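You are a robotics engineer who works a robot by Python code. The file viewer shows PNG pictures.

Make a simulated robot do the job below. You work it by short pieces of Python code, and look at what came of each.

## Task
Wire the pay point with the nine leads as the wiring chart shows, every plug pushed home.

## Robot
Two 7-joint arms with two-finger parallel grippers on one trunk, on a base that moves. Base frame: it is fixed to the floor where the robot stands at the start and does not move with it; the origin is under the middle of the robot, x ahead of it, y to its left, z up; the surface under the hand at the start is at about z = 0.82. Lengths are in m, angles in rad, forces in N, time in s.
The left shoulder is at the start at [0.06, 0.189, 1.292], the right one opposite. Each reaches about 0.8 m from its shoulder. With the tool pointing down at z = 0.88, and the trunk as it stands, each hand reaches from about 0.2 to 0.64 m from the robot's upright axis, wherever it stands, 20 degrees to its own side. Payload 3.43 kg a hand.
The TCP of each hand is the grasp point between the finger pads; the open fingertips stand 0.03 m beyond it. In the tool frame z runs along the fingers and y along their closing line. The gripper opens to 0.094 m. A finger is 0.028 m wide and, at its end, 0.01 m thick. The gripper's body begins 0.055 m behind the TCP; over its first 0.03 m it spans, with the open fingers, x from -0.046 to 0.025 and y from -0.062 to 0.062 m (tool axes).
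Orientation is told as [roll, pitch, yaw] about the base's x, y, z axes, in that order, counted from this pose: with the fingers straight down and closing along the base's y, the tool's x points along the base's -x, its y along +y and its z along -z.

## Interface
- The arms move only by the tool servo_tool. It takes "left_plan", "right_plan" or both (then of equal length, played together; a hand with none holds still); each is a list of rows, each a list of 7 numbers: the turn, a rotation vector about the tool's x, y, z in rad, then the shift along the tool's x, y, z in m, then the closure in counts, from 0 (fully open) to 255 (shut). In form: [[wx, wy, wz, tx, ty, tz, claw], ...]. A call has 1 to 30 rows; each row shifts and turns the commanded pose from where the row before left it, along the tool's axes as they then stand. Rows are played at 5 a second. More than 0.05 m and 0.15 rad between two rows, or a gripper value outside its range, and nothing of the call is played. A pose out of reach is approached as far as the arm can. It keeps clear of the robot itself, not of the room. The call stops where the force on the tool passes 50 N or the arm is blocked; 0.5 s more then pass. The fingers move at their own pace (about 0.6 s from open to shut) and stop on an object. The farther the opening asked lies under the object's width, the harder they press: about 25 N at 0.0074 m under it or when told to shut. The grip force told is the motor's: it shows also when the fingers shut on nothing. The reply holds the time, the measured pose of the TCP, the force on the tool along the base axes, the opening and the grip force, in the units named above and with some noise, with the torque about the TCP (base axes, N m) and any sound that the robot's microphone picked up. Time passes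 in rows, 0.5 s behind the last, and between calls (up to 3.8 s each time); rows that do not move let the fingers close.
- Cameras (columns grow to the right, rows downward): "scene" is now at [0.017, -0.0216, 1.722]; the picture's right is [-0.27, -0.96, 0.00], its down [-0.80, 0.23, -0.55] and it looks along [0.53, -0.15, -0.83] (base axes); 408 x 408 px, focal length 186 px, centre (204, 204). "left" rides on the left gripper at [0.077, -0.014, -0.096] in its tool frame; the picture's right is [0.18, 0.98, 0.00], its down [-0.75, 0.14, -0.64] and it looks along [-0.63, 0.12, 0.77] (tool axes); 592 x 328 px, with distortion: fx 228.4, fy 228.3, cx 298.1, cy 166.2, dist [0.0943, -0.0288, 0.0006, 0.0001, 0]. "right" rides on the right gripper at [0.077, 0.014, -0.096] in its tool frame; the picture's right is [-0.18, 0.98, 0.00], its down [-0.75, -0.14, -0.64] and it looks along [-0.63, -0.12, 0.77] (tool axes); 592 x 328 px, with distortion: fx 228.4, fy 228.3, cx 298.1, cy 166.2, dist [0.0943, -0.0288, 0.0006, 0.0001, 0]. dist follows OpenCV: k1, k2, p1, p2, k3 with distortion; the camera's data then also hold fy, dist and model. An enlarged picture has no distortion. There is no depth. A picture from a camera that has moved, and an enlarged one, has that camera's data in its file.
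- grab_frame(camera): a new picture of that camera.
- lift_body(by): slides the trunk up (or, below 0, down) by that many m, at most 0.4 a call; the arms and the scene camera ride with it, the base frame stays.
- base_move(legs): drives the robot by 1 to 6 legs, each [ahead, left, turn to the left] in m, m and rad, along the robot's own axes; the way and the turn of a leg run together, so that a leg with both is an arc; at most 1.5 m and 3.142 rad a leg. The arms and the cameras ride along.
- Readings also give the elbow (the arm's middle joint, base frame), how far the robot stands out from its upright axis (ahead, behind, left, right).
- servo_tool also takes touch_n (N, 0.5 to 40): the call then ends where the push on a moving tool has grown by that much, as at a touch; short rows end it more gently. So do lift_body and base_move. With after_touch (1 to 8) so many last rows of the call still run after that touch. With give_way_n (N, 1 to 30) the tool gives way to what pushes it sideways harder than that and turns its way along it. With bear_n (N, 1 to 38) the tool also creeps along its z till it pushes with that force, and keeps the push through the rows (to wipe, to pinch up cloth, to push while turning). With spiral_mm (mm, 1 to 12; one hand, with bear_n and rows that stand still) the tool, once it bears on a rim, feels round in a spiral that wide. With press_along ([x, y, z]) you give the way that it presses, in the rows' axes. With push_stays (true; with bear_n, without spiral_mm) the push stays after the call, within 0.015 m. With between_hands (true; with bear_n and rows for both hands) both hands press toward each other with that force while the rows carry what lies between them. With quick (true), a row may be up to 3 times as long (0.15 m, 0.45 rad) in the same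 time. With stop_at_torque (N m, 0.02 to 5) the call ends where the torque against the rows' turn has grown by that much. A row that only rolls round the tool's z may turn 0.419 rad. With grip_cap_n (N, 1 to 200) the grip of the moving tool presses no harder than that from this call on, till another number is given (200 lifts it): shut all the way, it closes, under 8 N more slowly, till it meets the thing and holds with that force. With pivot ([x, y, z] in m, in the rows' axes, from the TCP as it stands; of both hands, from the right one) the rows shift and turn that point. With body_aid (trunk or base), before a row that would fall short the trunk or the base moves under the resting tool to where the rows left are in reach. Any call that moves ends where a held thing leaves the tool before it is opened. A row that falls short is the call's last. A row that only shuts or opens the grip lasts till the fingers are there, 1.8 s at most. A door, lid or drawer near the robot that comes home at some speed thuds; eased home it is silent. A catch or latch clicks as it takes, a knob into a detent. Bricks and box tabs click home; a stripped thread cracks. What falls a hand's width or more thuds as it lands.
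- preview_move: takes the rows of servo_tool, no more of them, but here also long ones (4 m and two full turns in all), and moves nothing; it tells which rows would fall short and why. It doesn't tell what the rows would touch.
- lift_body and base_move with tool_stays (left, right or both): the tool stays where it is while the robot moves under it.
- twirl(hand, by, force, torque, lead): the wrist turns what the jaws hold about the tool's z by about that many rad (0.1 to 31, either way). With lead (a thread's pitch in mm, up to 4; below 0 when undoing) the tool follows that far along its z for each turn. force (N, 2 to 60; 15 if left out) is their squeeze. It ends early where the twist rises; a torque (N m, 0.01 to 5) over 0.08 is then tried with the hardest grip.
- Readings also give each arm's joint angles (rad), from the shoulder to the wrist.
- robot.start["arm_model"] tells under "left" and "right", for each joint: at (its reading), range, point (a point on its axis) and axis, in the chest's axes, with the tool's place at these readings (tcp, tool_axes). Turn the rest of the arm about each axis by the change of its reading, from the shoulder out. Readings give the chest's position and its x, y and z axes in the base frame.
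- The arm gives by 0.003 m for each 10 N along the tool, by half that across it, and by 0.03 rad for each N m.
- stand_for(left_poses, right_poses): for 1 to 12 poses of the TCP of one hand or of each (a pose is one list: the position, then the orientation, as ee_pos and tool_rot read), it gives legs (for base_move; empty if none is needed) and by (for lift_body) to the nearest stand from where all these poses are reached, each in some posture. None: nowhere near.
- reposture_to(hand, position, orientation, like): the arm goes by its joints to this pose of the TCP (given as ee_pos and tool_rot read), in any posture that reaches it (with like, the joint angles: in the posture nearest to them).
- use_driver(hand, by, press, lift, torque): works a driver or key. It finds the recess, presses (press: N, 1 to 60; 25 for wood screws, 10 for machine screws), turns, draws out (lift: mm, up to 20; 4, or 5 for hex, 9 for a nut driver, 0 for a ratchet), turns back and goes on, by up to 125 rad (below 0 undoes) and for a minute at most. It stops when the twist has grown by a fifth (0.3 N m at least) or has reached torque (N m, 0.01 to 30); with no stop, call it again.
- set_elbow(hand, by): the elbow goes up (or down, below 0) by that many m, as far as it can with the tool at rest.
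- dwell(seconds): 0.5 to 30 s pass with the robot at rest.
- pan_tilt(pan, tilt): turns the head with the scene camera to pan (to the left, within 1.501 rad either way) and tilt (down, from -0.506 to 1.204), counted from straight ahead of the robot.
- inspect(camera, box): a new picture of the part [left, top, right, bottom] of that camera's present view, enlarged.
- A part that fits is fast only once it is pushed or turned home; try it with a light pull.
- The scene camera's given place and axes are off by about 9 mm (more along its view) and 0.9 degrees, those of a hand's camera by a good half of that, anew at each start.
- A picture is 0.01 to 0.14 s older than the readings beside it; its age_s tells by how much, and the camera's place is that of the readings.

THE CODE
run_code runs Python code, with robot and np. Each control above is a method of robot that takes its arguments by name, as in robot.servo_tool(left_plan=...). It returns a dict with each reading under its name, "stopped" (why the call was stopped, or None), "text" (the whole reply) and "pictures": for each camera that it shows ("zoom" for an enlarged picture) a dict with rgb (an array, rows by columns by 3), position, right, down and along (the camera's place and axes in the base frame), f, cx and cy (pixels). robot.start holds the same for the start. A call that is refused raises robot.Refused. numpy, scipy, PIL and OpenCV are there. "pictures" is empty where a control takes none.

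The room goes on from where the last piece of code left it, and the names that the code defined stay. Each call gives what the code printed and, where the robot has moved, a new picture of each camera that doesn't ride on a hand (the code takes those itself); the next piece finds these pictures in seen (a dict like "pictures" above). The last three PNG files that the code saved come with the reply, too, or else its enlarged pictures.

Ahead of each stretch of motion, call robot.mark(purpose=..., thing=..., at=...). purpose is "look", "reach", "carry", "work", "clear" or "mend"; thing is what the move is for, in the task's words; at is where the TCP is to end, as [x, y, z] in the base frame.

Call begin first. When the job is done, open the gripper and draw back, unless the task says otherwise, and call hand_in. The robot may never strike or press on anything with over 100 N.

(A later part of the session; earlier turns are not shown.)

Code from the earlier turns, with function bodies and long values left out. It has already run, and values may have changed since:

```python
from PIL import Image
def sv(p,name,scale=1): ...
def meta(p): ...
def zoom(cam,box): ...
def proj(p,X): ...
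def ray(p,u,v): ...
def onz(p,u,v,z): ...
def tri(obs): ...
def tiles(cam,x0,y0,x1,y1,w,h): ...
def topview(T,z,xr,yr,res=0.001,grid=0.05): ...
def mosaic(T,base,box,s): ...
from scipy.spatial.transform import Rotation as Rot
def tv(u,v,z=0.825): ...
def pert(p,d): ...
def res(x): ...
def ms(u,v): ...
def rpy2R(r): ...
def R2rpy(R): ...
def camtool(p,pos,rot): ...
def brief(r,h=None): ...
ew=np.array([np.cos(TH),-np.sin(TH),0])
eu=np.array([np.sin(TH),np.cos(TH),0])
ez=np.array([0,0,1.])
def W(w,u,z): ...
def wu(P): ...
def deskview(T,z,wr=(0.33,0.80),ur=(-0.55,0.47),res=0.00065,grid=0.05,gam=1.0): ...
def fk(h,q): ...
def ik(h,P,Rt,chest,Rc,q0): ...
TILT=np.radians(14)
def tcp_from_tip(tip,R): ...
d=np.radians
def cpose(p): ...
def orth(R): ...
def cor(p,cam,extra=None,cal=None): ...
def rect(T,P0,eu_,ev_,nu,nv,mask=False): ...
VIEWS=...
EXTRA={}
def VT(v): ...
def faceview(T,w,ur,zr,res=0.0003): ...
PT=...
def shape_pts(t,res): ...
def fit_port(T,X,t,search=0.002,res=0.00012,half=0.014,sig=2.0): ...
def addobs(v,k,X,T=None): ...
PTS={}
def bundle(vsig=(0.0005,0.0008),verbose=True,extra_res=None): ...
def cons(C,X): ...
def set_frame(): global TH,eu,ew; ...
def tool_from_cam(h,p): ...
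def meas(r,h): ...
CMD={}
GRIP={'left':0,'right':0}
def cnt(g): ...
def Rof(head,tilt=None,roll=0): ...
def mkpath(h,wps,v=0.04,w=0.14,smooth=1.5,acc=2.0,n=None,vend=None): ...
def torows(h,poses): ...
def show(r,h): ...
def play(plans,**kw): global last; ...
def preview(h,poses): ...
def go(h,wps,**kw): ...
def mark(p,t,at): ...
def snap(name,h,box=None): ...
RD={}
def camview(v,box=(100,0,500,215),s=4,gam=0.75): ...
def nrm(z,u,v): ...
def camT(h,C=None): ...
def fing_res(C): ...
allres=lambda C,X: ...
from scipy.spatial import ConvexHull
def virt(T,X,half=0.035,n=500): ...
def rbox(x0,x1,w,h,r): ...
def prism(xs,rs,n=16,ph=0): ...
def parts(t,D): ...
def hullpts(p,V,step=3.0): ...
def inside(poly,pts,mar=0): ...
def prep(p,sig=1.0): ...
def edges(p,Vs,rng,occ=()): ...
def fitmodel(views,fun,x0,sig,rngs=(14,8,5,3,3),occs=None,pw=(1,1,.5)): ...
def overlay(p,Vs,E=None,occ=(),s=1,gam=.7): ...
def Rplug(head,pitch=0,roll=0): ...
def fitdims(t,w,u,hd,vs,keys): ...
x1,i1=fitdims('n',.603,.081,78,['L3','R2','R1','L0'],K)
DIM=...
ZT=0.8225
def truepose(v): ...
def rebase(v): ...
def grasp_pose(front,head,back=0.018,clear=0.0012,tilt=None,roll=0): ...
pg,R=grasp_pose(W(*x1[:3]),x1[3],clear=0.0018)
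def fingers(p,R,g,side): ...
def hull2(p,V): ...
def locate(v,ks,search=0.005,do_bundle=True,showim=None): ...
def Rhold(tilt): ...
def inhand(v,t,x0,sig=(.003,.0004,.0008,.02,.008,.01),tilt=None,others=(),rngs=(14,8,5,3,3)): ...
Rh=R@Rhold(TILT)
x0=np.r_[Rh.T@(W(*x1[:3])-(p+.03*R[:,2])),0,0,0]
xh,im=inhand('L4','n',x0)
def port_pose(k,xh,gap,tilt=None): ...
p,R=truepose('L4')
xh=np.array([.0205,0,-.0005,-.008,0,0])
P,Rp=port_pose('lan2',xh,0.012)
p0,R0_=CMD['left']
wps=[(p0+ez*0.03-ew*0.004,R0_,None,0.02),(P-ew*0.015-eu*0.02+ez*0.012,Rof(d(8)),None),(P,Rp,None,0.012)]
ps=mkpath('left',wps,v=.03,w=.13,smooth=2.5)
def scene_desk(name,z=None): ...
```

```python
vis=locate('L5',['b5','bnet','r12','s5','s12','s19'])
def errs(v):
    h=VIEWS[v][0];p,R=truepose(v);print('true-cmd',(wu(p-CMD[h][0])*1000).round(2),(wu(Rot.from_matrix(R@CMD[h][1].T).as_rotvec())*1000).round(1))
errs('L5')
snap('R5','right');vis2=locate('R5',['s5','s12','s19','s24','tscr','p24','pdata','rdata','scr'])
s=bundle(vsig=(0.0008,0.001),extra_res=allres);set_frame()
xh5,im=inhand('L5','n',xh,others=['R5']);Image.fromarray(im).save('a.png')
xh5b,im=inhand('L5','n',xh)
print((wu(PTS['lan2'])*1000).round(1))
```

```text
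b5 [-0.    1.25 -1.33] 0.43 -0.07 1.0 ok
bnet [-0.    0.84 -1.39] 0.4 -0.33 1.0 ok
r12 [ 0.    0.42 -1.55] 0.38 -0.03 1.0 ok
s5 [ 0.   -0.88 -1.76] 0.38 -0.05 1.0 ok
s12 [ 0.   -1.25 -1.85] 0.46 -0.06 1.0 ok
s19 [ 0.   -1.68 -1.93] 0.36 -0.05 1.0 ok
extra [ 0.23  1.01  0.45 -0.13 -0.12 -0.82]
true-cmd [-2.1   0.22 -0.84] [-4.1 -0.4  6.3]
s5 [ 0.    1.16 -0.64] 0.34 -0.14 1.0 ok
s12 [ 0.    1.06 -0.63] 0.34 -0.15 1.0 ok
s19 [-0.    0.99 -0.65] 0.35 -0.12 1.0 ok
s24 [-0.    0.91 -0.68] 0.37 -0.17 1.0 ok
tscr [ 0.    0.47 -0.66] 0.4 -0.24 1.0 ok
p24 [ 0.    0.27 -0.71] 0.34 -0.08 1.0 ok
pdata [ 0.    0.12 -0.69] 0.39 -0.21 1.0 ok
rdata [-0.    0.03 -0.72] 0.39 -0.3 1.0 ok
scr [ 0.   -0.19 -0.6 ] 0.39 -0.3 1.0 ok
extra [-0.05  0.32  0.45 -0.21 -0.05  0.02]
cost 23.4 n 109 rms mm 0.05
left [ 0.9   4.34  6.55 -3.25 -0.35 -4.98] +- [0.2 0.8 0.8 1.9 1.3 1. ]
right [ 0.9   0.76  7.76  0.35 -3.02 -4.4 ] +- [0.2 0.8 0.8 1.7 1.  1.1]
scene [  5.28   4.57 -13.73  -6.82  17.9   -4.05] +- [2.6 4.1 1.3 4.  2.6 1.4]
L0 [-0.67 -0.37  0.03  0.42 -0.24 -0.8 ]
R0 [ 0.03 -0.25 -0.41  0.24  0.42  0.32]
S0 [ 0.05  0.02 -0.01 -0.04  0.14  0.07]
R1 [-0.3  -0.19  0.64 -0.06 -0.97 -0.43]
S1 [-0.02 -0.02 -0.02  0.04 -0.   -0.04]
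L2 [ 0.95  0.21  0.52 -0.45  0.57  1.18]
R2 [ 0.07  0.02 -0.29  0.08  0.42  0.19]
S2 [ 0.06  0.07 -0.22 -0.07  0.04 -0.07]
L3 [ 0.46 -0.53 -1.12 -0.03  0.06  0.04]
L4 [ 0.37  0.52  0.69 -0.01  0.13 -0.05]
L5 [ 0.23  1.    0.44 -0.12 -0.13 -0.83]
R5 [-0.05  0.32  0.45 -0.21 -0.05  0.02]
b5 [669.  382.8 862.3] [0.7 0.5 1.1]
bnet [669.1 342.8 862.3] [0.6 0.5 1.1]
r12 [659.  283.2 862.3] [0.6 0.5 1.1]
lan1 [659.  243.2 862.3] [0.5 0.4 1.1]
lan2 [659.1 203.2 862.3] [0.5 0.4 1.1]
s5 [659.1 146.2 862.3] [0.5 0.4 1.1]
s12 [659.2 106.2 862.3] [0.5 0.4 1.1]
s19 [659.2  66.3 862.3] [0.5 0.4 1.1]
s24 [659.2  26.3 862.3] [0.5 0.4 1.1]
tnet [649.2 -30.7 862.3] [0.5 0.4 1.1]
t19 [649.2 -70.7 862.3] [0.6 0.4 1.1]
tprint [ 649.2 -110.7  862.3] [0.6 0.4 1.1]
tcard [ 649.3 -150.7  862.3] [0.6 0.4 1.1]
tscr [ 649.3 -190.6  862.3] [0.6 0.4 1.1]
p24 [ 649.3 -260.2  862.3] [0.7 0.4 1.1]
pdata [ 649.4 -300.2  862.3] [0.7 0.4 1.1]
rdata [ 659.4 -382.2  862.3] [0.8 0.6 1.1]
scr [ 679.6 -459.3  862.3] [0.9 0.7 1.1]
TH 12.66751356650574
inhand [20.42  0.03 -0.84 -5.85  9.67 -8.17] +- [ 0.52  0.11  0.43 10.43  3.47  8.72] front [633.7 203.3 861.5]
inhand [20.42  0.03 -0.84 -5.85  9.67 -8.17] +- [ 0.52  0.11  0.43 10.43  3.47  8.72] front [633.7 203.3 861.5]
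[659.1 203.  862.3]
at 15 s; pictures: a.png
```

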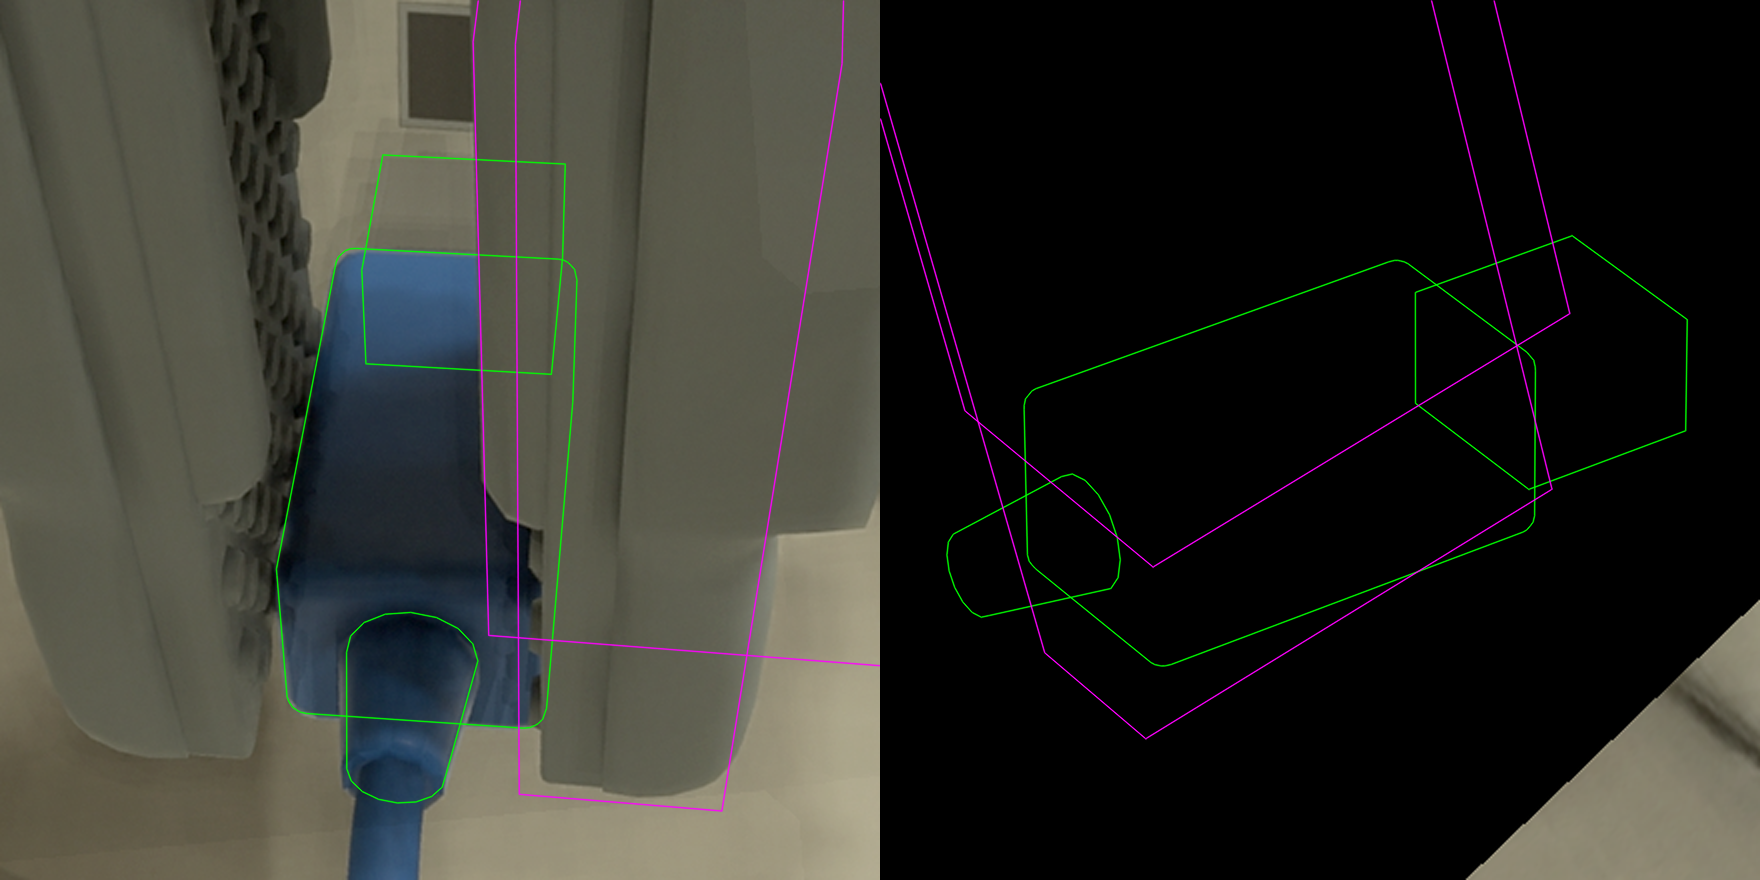

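```python
ZT=PTS['s5'][2]-0.040
rebase('L5')
xh=np.array([.0204,0,-.0008,-.006,.003,0])
P,Rp=port_pose('lan2',xh,0.002)
mark('work','blue plug into ROUTER LAN 2',port_pose('lan2',xh,-0.0115)[0])
r=go('left',[(P,Rp,None,0.004)],smooth=1.0)
snap('L6','left');vis=locate('L6',['b5','bnet','r12','s5','s12','s19']);errs('L6')
xh6,im=inhand('L6','n',xh);Image.fromarray(im).save('a.png')
```

```text
true-cmd [-2.12  0.22 -0.84] [-4.1 -0.4  6.3]
t=16.0 left stop=None tip(wuz)=[624.2 202.3 864.1] err=[-0.9 -1.   0.9] roterr=[7. 2. 2.] F(wuz)=[-1.2  0.7 -0.3] M=[-0.   -0.03 -0.01] gap=0.0139 grip=24.8 q=[ 0.09  0.83  0.2   1.61  0.04  0.26 -0.09]
   >> left joints allow a turn about the tool's z of: [2.793, -3.142]
b5 [ 0.   -1.96  1.88] 0.41 -0.13 1.0 ok
bnet [ 0.   -1.62  1.81] 0.4 -0.39 1.0 ok
r12 [-0.   -1.17  1.84] 0.34 -0.08 1.0 ok
s5 [0.   0.1  1.63] 0.38 -0.1 1.0 ok
s12 [-0.    0.47  1.55] 0.45 -0.13 1.0 ok
s19 [0.   0.81 1.48] 0.36 -0.1 1.0 ok
extra [ 0.37 -0.86 -0.34  0.37 -0.16 -0.67]
true-cmd [ 0.45 -0.59  1.53] [ 4.8  4.4 -0.1]
inhand [ 20.6    0.05  -0.87 -15.5    5.79  -7.65] +- [0.49 0.1  0.42 8.36 2.95 8.71] front [646.1 202.6 863.7]
at 16 s; pictures: scene, a.png
```

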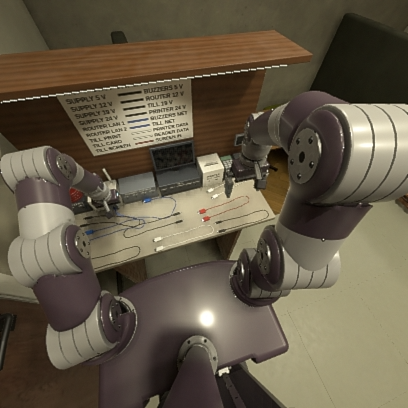

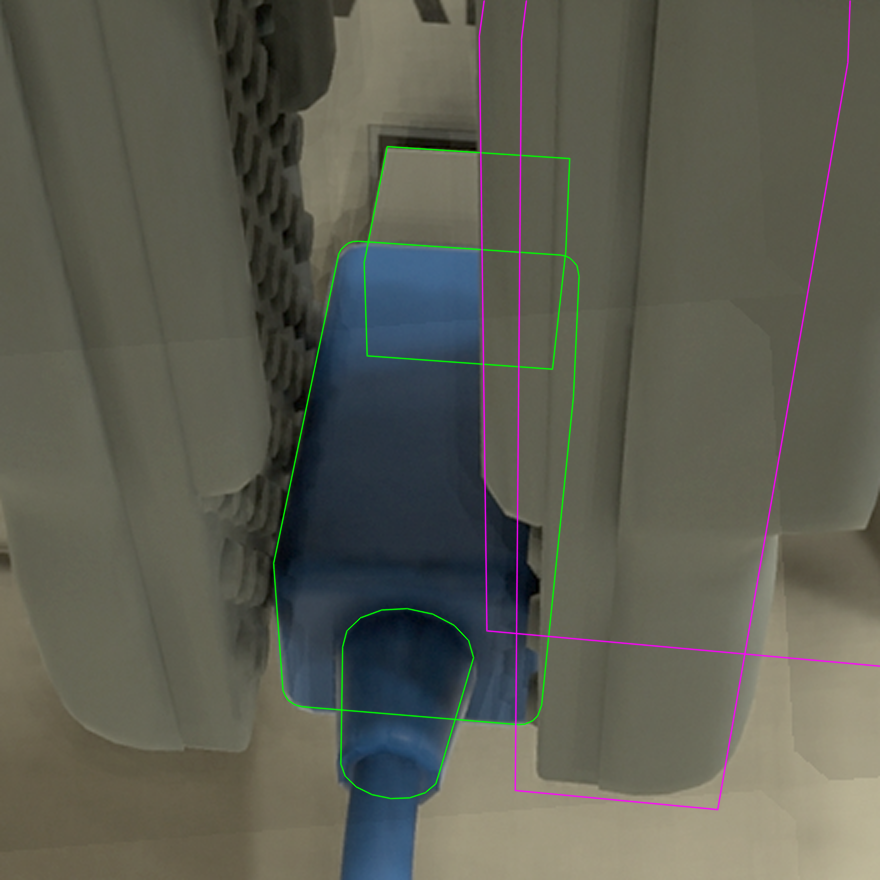

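```python
rebase('L6')
def line(k,xh,gaps,R=None):
    out=[]
    for g in gaps:
        P,Rp=port_pose(k,xh,g);out.append((P,Rp,255))
    return out
ps=line('lan2',xh,[.0015,.0005,-.001,-.003,-.005,-.007,-.009,-.0105,-.012,-.013,-.014,-.015])
r=play({'left':ps},touch_n=12)
snap('L7','left');vis=locate('L7',['b5','bnet','r12','s5','s12','s19']);errs('L7')
xh7,im=inhand('L7','n',xh);Image.fromarray(im).save('a.png')
```

```text
true-cmd [ 0.45 -0.59  1.53] [ 4.8  4.4 -0.1]
t=18.7 left stop=None tip(wuz)=[637.1 203.4 863.2] err=[-5.2  0.5 -0.4] roterr=[-1.  5.  2.] F(wuz)=[-8.1  0.1  0.4] M=[-0.01  0.21  0.01] gap=0.0139 grip=25.7 q=[ 0.09  0.87  0.18  1.55  0.05  0.31 -0.11]
   >> left joints allow a turn about the tool's z of: [2.793, -3.142] | heard: snap
b5 [-0.    0.69 -1.47] 0.4 -0.08 1.0 ok
bnet [ 0.    0.36 -1.51] 0.39 -0.33 1.0 ok
r12 [-0.   -0.02 -1.58] 0.33 -0.02 1.0 ok
s5 [-0.   -1.04 -1.68] 0.37 -0.05 1.0 ok
s12 [-0.   -1.34 -1.7 ] 0.41 -0.07 1.0 ok
s19 [-0.   -1.61 -1.73] 0.35 -0.06 1.0 ok
extra [ 0.47  1.05  0.2  -0.16 -0.22 -0.39]
true-cmd [-3.49  0.02 -0.49] [-1.2  4.  -0.8]
inhand [20.51  0.19 -1.08 -2.15  7.57 -4.38] +- [ 0.6   0.13  0.45 15.01  4.34  8.03] front [659.3 203.  861.8]
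at 19 s; pictures: scene, a.png
```

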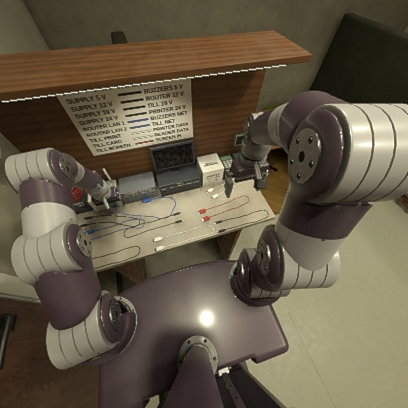

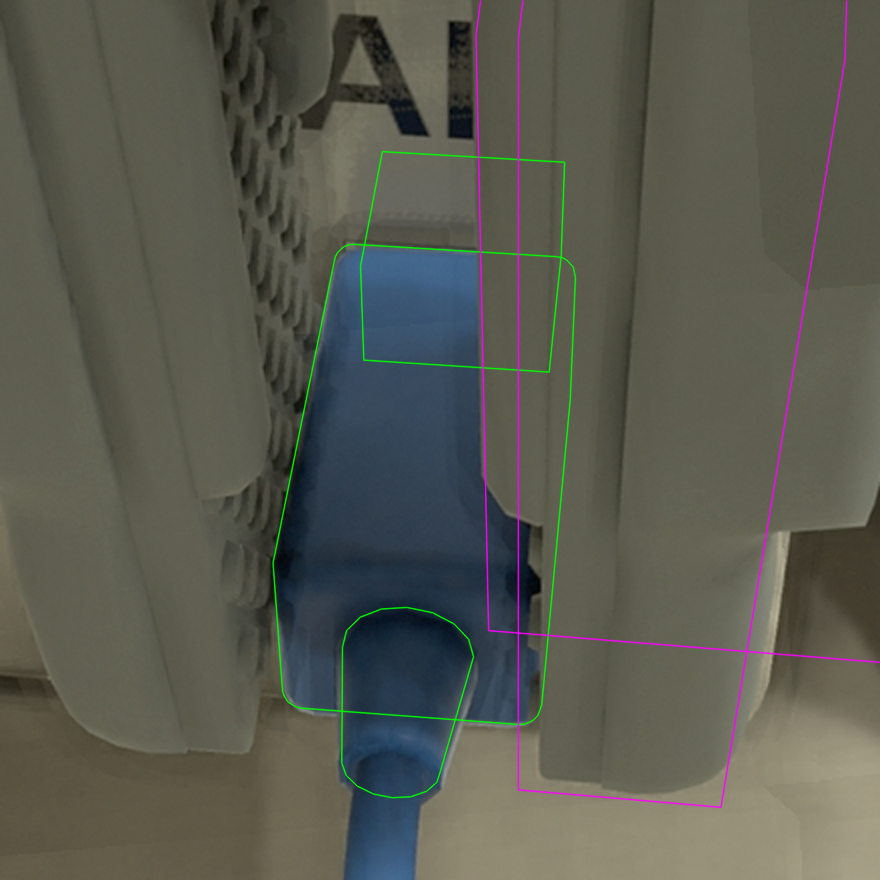

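```python
P,Rp=port_pose('lan2',xh,-0.0115+0.0012)
r=play({'left':[(P+ew*0.002,Rp,255),(P,Rp,255),(P,Rp,255),(P,Rp,255)]})
print(r['text'])
```

```text
t=19.5 left stop=None tip(wuz)=[637.2 203.4 863. ] err=[-0.6  0.6 -0.5] roterr=[-5. -7. -3.] F(wuz)=[ 1.8 -1.4  0. ] M=[-0.09 -0.02 -0.05] gap=0.0139 grip=24.9 q=[ 0.09  0.86  0.18  1.57  0.06  0.28 -0.12]
   >> left joints allow a turn about the tool's z of: [2.793, -3.142]
clock: 19.5
left_ee_pos: [0.6592, 0.0604, 0.8921]
left_tool_rot: [-0.003, -0.246, -0.226]
left_ft_force: [1.4, -1.8, 0.0]
left_mean force: [1.61, -1.52, -0.62]
left_moment: [-0.09, 0.0, -0.05]
left_finger_gap: 0.0139
left_grasp_force: 24.9
left_joint angles: [0.094, 0.862, 0.185, 1.566, 0.063, 0.284, -0.122]
left_elbow: [0.4437, 0.0965, 1.3079]
right_ee_pos: [0.3183, -0.3544, 1.1274]
right_tool_rot: [0.0, 0.001, -0.255]
right_ft_force: [0.7, -1.2, -0.1]
right_mean force: [-0.16, -0.18, 0.23]
right_moment: [-0.01, -0.01, 0.02]
right_finger_gap: 0.0939
right_grasp_force: 0.1
right_joint angles: [0.251, -0.086, 0.168, 2.131, 0.0, 0.927, -0.251]
right_elbow: [0.1082, -0.2403, 1.4669]
left joints allow a turn about the tool's z of: [2.793, -3.142]
trunk travel left (down, up): [-0.724, 0.266]
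robot x, y, heading: [0.0652, -0.0246, -0.264]
stands out: [0.582, 0.256, 0.28, 0.319]
chest position: [0.0695, -0.0259, 1.155]
chest axes: [[0.9677, -0.2519, -0.0019], [0.2519, 0.9677, 0.0002], [0.0018, -0.0007, 1.0]]
head pan, tilt: [-0.274, 0.986]
at 20 s; pictures: scene
```

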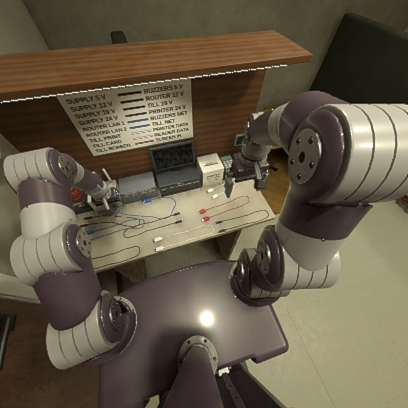

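```python
def release_rows(h,g):
    p,R=CMD[h];return [(p,R,cnt(g))]
def go2(h,pre,wps,**kw):
    """play the poses `pre`, then flow through wps"""
    mk={k:kw.pop(k) for k in('v','w','smooth','n') if k in kw};post=kw.pop('post',[])
    keep=CMD[h],GRIP[h]
    if pre: CMD[h]=pre[-1][:2];GRIP[h]=pre[-1][2]
    ps=mkpath(h,wps,**mk);CMD[h],GRIP[h]=keep
    ps=pre+ps+post;print('rows',len(ps));return play({h:ps},**kw)
p0,R0_=CMD['left']
Rh_=Rof(d(20),d(10));tip=W(0.610,-0.069,ZT+0.055);ph=tcp_from_tip(tip,Rh_)-0.01*ew
mark('reach','cord of the blue lead',ph)
r=go2('left',release_rows('left',0.025),[(p0+ez*0.035-ew*0.012,R0_,None,0.02),(ph+eu*0.06+ez*0.015,Rh_,cnt(0.02)),(ph,Rh_,cnt(0.018),0.025)],v=.04,smooth=2)
snap('L8','left');Image.fromarray(camview('L8',(0,0,592,215),2.7)).save('a.png')
Image.fromarray(scene_desk('S8')).save('b.png')
Image.fromarray(deskview(VT('L8'),ZT+.002,(0.48,0.68),(-0.16,0.14),0.00025,0.02,.8)).save('c.png')
```

```text
rows 13
t=23.5 left stop=None tip(wuz)=[598.7 -68.4 877. ] err=[-1.5  0.7 -0.4] roterr=[-3. -6. -6.] F(wuz)=[-0.1 -0.6  0.1] M=[ 0.01  0.02 -0.02] gap=0.0184 grip=0.1 q=[-0.52  0.96  0.14  1.32 -0.24  0.62  1.08]
   >> left joints allow a turn about the tool's z of: [4.014, -1.92]
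at 23 s; pictures: scene, a.png, b.png, c.png
```

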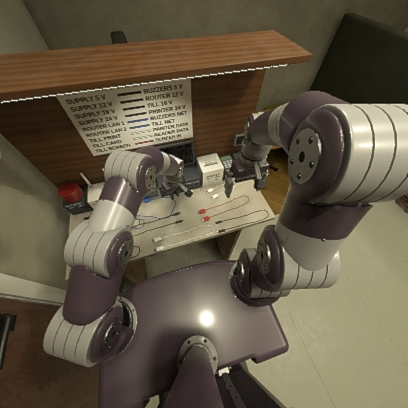

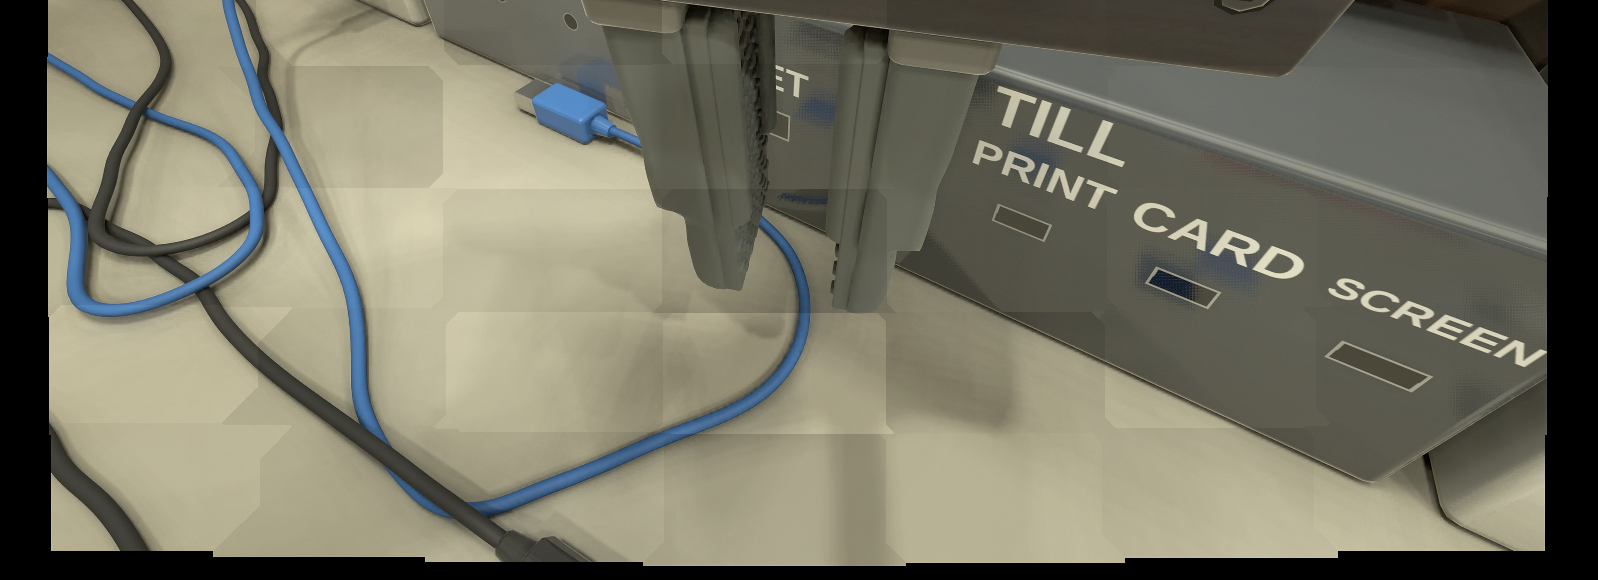

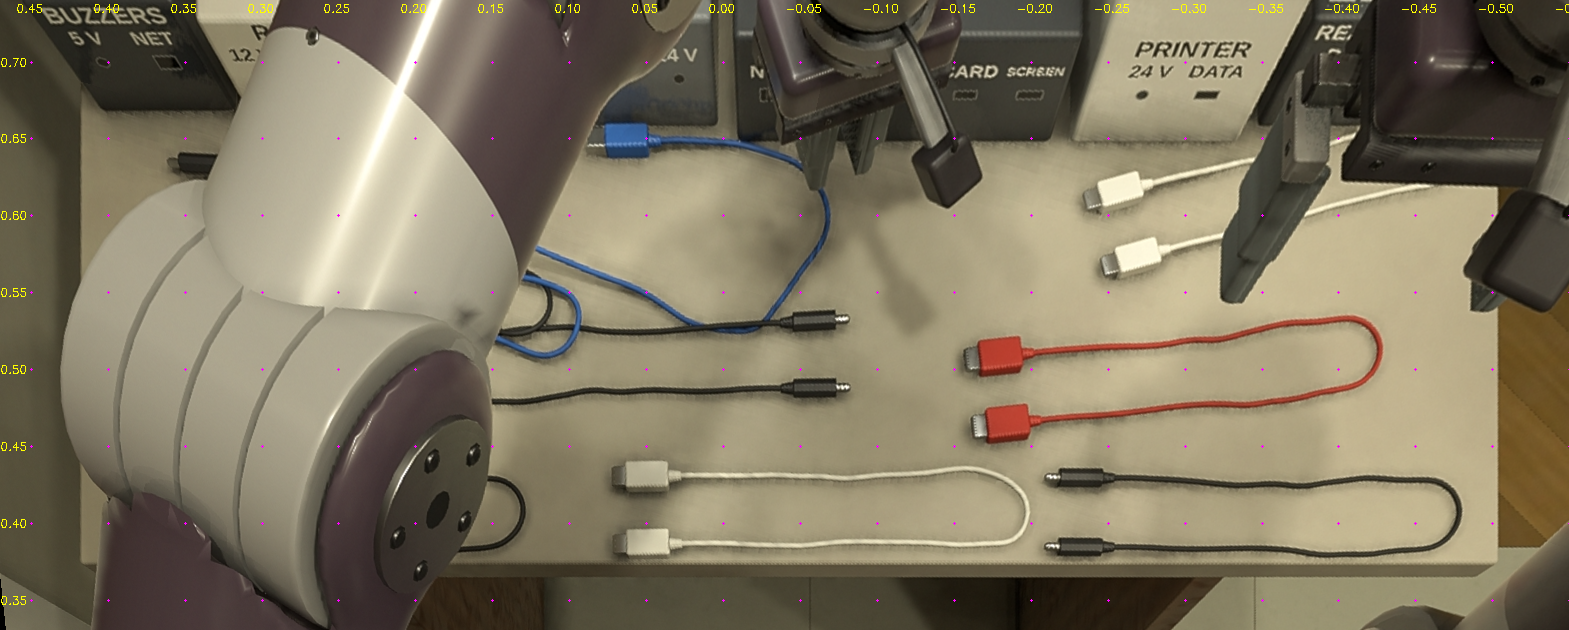

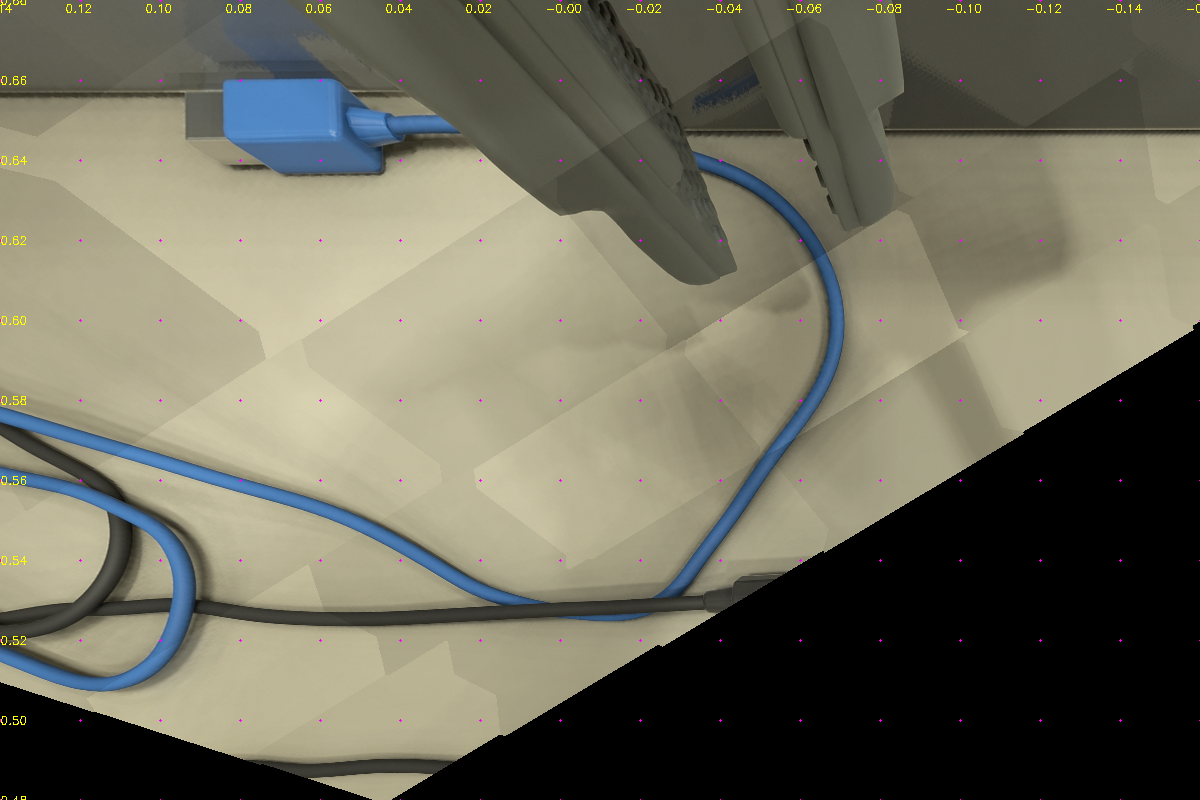

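```python
vis=locate('L8',['tprint','tcard','tscr']);errs('L8')
Rq=Rof(d(22),d(8));tip=W(0.613,-0.0665,ZT+0.0005+0.014*np.sin(d(8)));pq=tcp_from_tip(tip,Rq)
mark('reach','cord of the blue lead',pq)
ps=mkpath('left',[(pq+ez*0.015-ew*0.002,Rq,None,0.02),(pq,Rq,None,0.006)],smooth=1.5)+[(pq,Rq,cnt(0.001))]
r=play({'left':ps})
snap('L9','left');Image.fromarray(camview('L9')).save('a.png')
```

```text
tprint [ 0.   -0.45 -1.2 ] 0.37 -0.18 1.0 ok
tcard [ 0.   -0.36 -1.17] 0.49 -0.21 1.0 ok
tscr [-0.   -0.18 -1.07] 0.4 -0.19 1.0 ok
extra [ 0.36  0.9  -0.74 -0.21 -0.12  0.08]
true-cmd [-0.35  0.41 -0.81] [-2.5 -4.8 -6.5]
t=25.4 left stop=None tip(wuz)=[612.4 -65.8 822.9] err=[-0.6  0.8 -1.9] roterr=[-0.  3. -6.] F(wuz)=[ 0.3 -0.2 -0.2] M=[ 0.03 -0.    0.01] gap=0.0025 grip=25.4 q=[-0.49  1.13  0.12  1.16 -0.18  0.64  1.04]
   >> left joints allow a turn about the tool's z of: [4.014, -1.92]
at 25 s; pictures: scene, a.png
```

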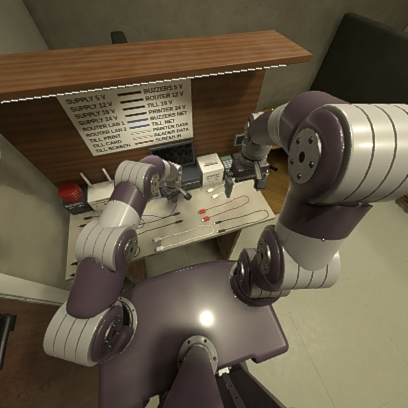

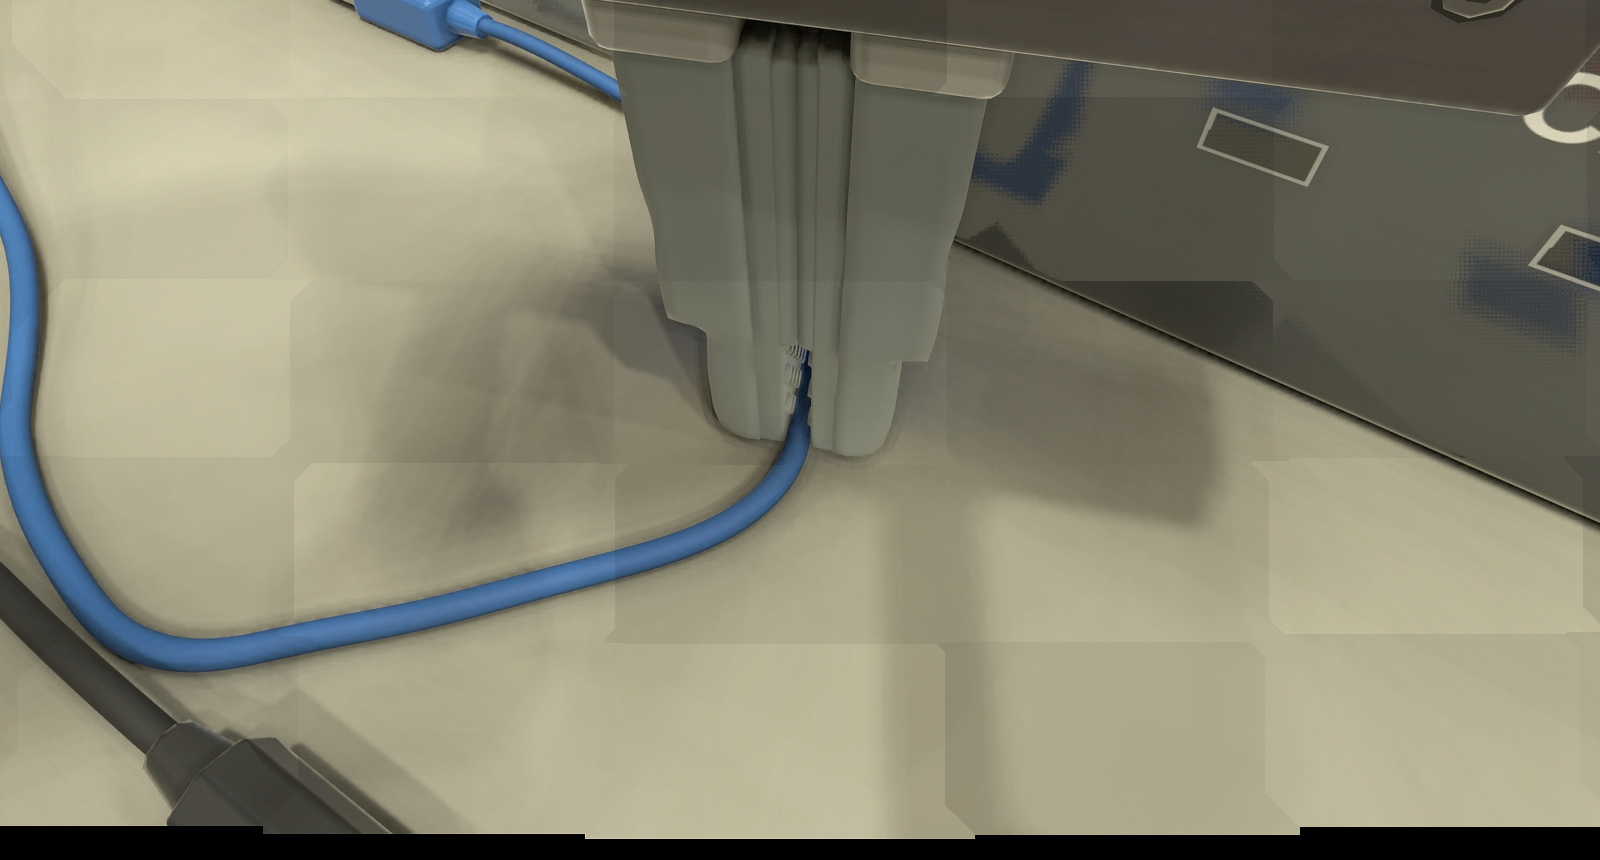

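```python
def tp(w,u,hz,R): return tcp_from_tip(W(w,u,ZT+hz),R)
Ra=Rof(d(35),d(8));Rb=Rof(d(40),d(8))
mark('carry','blue lead, drawing its plug clear of the supply',tp(0.512,-0.035,0.025,Rb))
r=go('left',[(tp(0.598,-0.058,0.022,Ra),Ra,None,0.015),(tp(0.555,-0.04,0.028,Rb),Rb,None,0.018),(tp(0.512,-0.035,0.025,Rb),Rb,None,0.012)],smooth=1.5)
snap('L10','left');Image.fromarray(camview('L10',(0,0,592,215),2.7)).save('a.png')
Image.fromarray(scene_desk('S10')).save('b.png')
snap('R10','right');Image.fromarray(deskview(VT('R10'),ZT+.004,(0.38,0.68),(-0.2,0.25),0.0003,0.02,.8)).save('c.png')
```

```text
t=27.9 left stop=None tip(wuz)=[511.2 -34.2 845.9] err=[-1.   0.9 -1.4] roterr=[-2. -5. -5.] F(wuz)=[0.3 0.4 0. ] M=[ 0.01 -0.02  0.03] gap=0.0025 grip=25.6 q=[-0.56  0.77  0.33  1.6  -0.34  0.42  1.59]
   >> left joints allow a turn about the tool's z of: [4.538, -1.396]
at 28 s; pictures: scene, a.png, b.png, c.png
```

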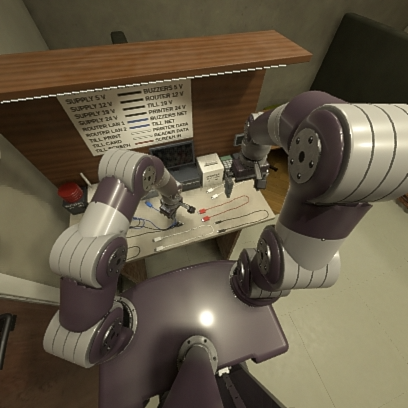

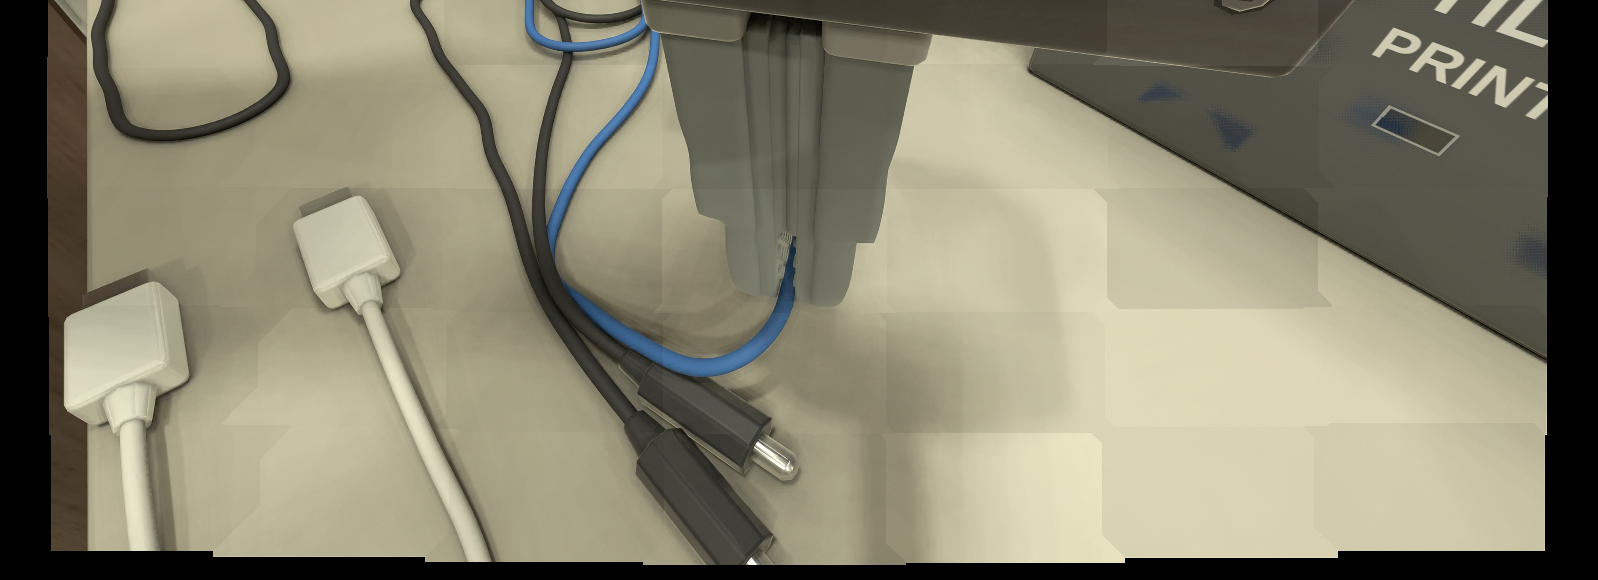

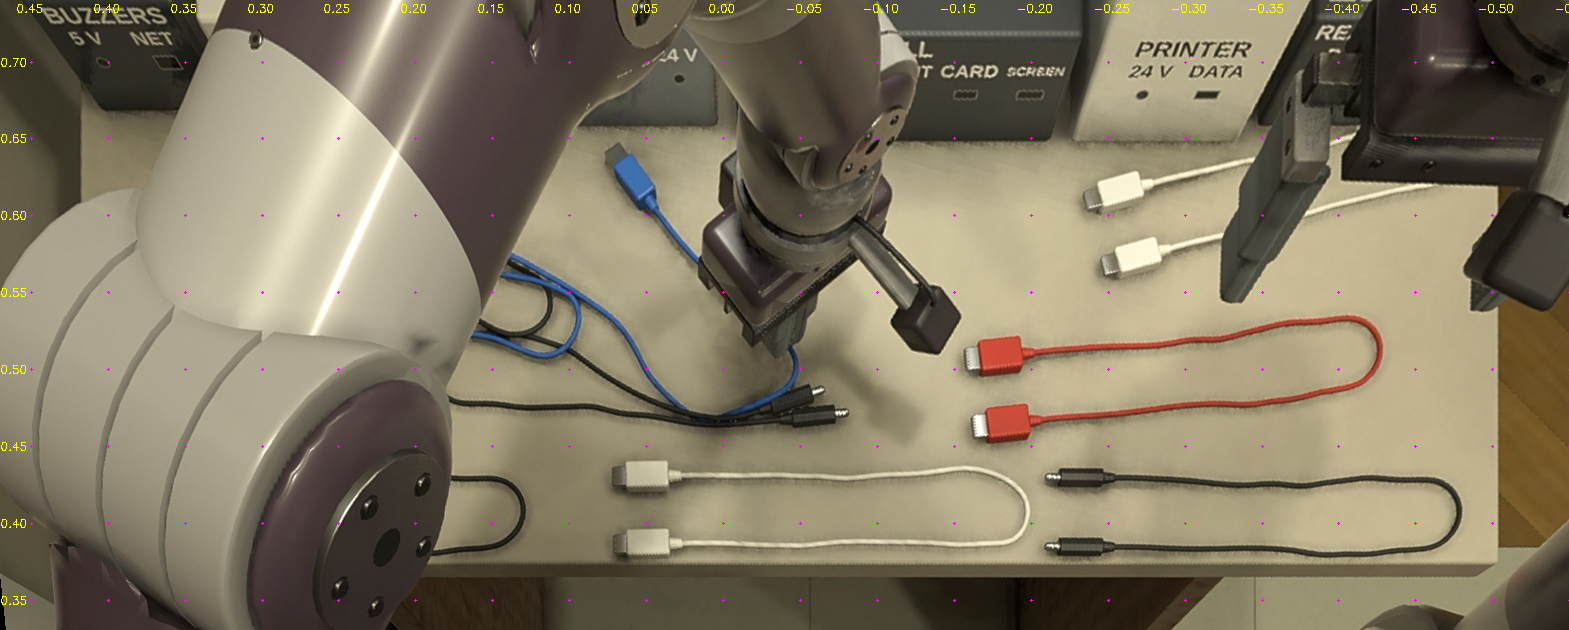

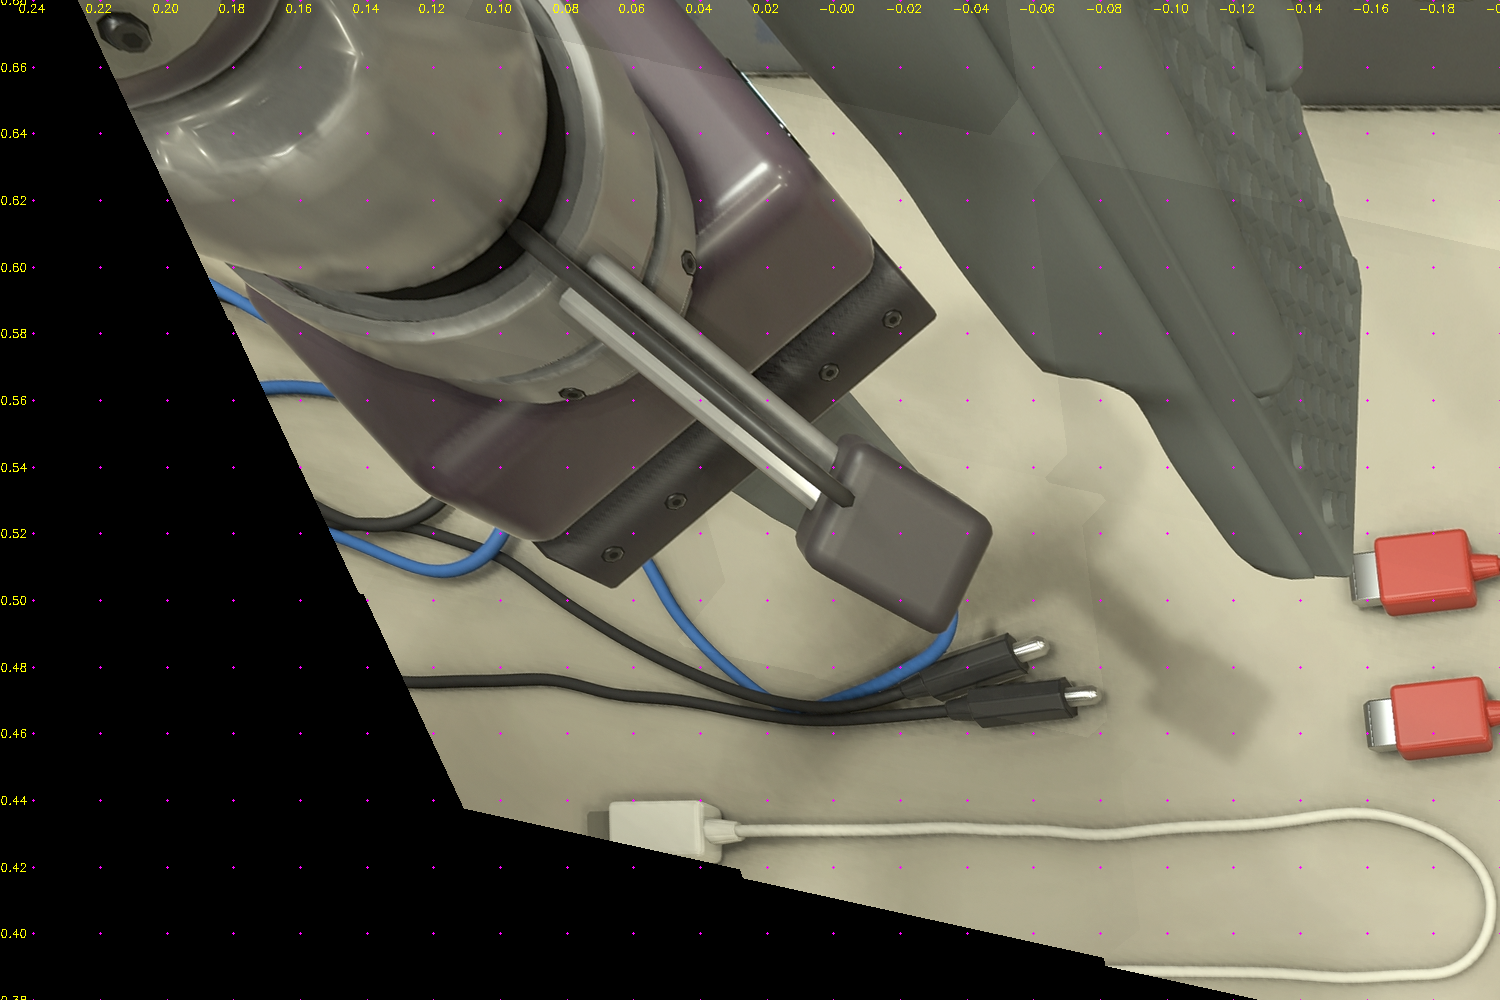

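```python
pl=tp(0.514,-0.034,0.010,Rb)
pre=mkpath('left',[(pl,Rb,None,0.012)],smooth=0.7)+[(pl,Rb,cnt(0.016))]
pg,Rg=grasp_pose(W(0.629,0.065,ZT),d(32));ph=pg-0.045*Rg[:,2]
mark('reach','blue lead, second plug',ph)
r=go2('left',pre,[(pl+ez*0.03,Rb,None,0.025),(ph,Rg,cnt(0.028),0.03)],smooth=2)
def findplug(v,t,w,u,hd,views=None,rngs=(24,16,10,6,3,3),sig=(.006,.006,.0006,.15,.02,.01),roll=0,z=None):
    D=DIM[t];h=VIEWS[v][0];z=ZT+D['H']/2 if z is None else z;c=W(w,u,z)-Rplug(d(hd))[:,0]*.011
    vs=[v]+list(views or []);Q=[prep(virt(VT(a),c,.032,440),1.3) for a in vs];occs=[]
    for a,q in zip(vs,Q):
        if VIEWS[a][0]=='scene': occs.append([]);continue
        p,R=truepose(a);g=RD[a][VIEWS[a][0]+'_finger_gap'];occs.append([hull2(q,V) for s_ in(-1,1) for V in fingers(p,R,g,s_)])
    def fun(x,n_): R=Rplug(x[3],x[4],x[5]);return [W(*x[:3])+V@R.T for V in parts(t,D)]
    x,sd,E=fitmodel(Q,fun,np.array([w,u,z,d(hd),0,roll]),sig,rngs=rngs,occs=occs)
    print('plug',(x[:3]*1000).round(1),np.degrees(x[3:]).round(1),'+-',(sd[:3]*1000).round(2),np.degrees(sd[3:]).round(1),'height over desk',round((x[2]-ZT)*1000,1))
    return x,np.hstack([overlay(q,fun(x,0),occ=oc,s=2) for q,oc in zip(Q,occs)])
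snap('L11','left');Image.fromarray(camview('L11')).save('a.png')
vis=locate('L11',['s19','s24','tnet','t19']);errs('L11')
x,im=findplug('L11','n',.629,.065,32);Image.fromarray(im).save('b.png')
```

```text
rows 11
t=30.7 left stop=None tip(wuz)=[603.6  50.9 867.8] err=[-0.9  1.3 -2.8] roterr=[-3. -2.  2.] F(wuz)=[0.5 0.7 0.1] M=[ 0.04 -0.02 -0.03] gap=0.0283 grip=0.1 q=[-0.32  0.8   0.28  1.5  -0.46  0.45  1.32]
   >> left joints allow a turn about the tool's z of: [4.363, -1.745]
s19 [-0.    2.11  4.96] 0.06 -0.54 0.85 skip
s24 [0.   0.28 1.75] 0.4 -0.1 1.0 ok
tnet [-0.    0.59  1.74] 0.38 -0.34 1.0 ok
t19 [0.   0.82 1.73] 0.37 -0.11 1.0 ok
extra [ 0.15 -1.17  0.    0.34  0.06  0.05]
true-cmd [ 0.11  0.98 -1.01] [-2.1 -3.6 -0.2]
plug [631.4  67.7 828. ] [41.6  0.5 -0.2] +- [0.32 0.26 0.43] [0.2 0.4 0.4] height over desk 5.7
at 31 s; pictures: scene, a.png, b.png
```

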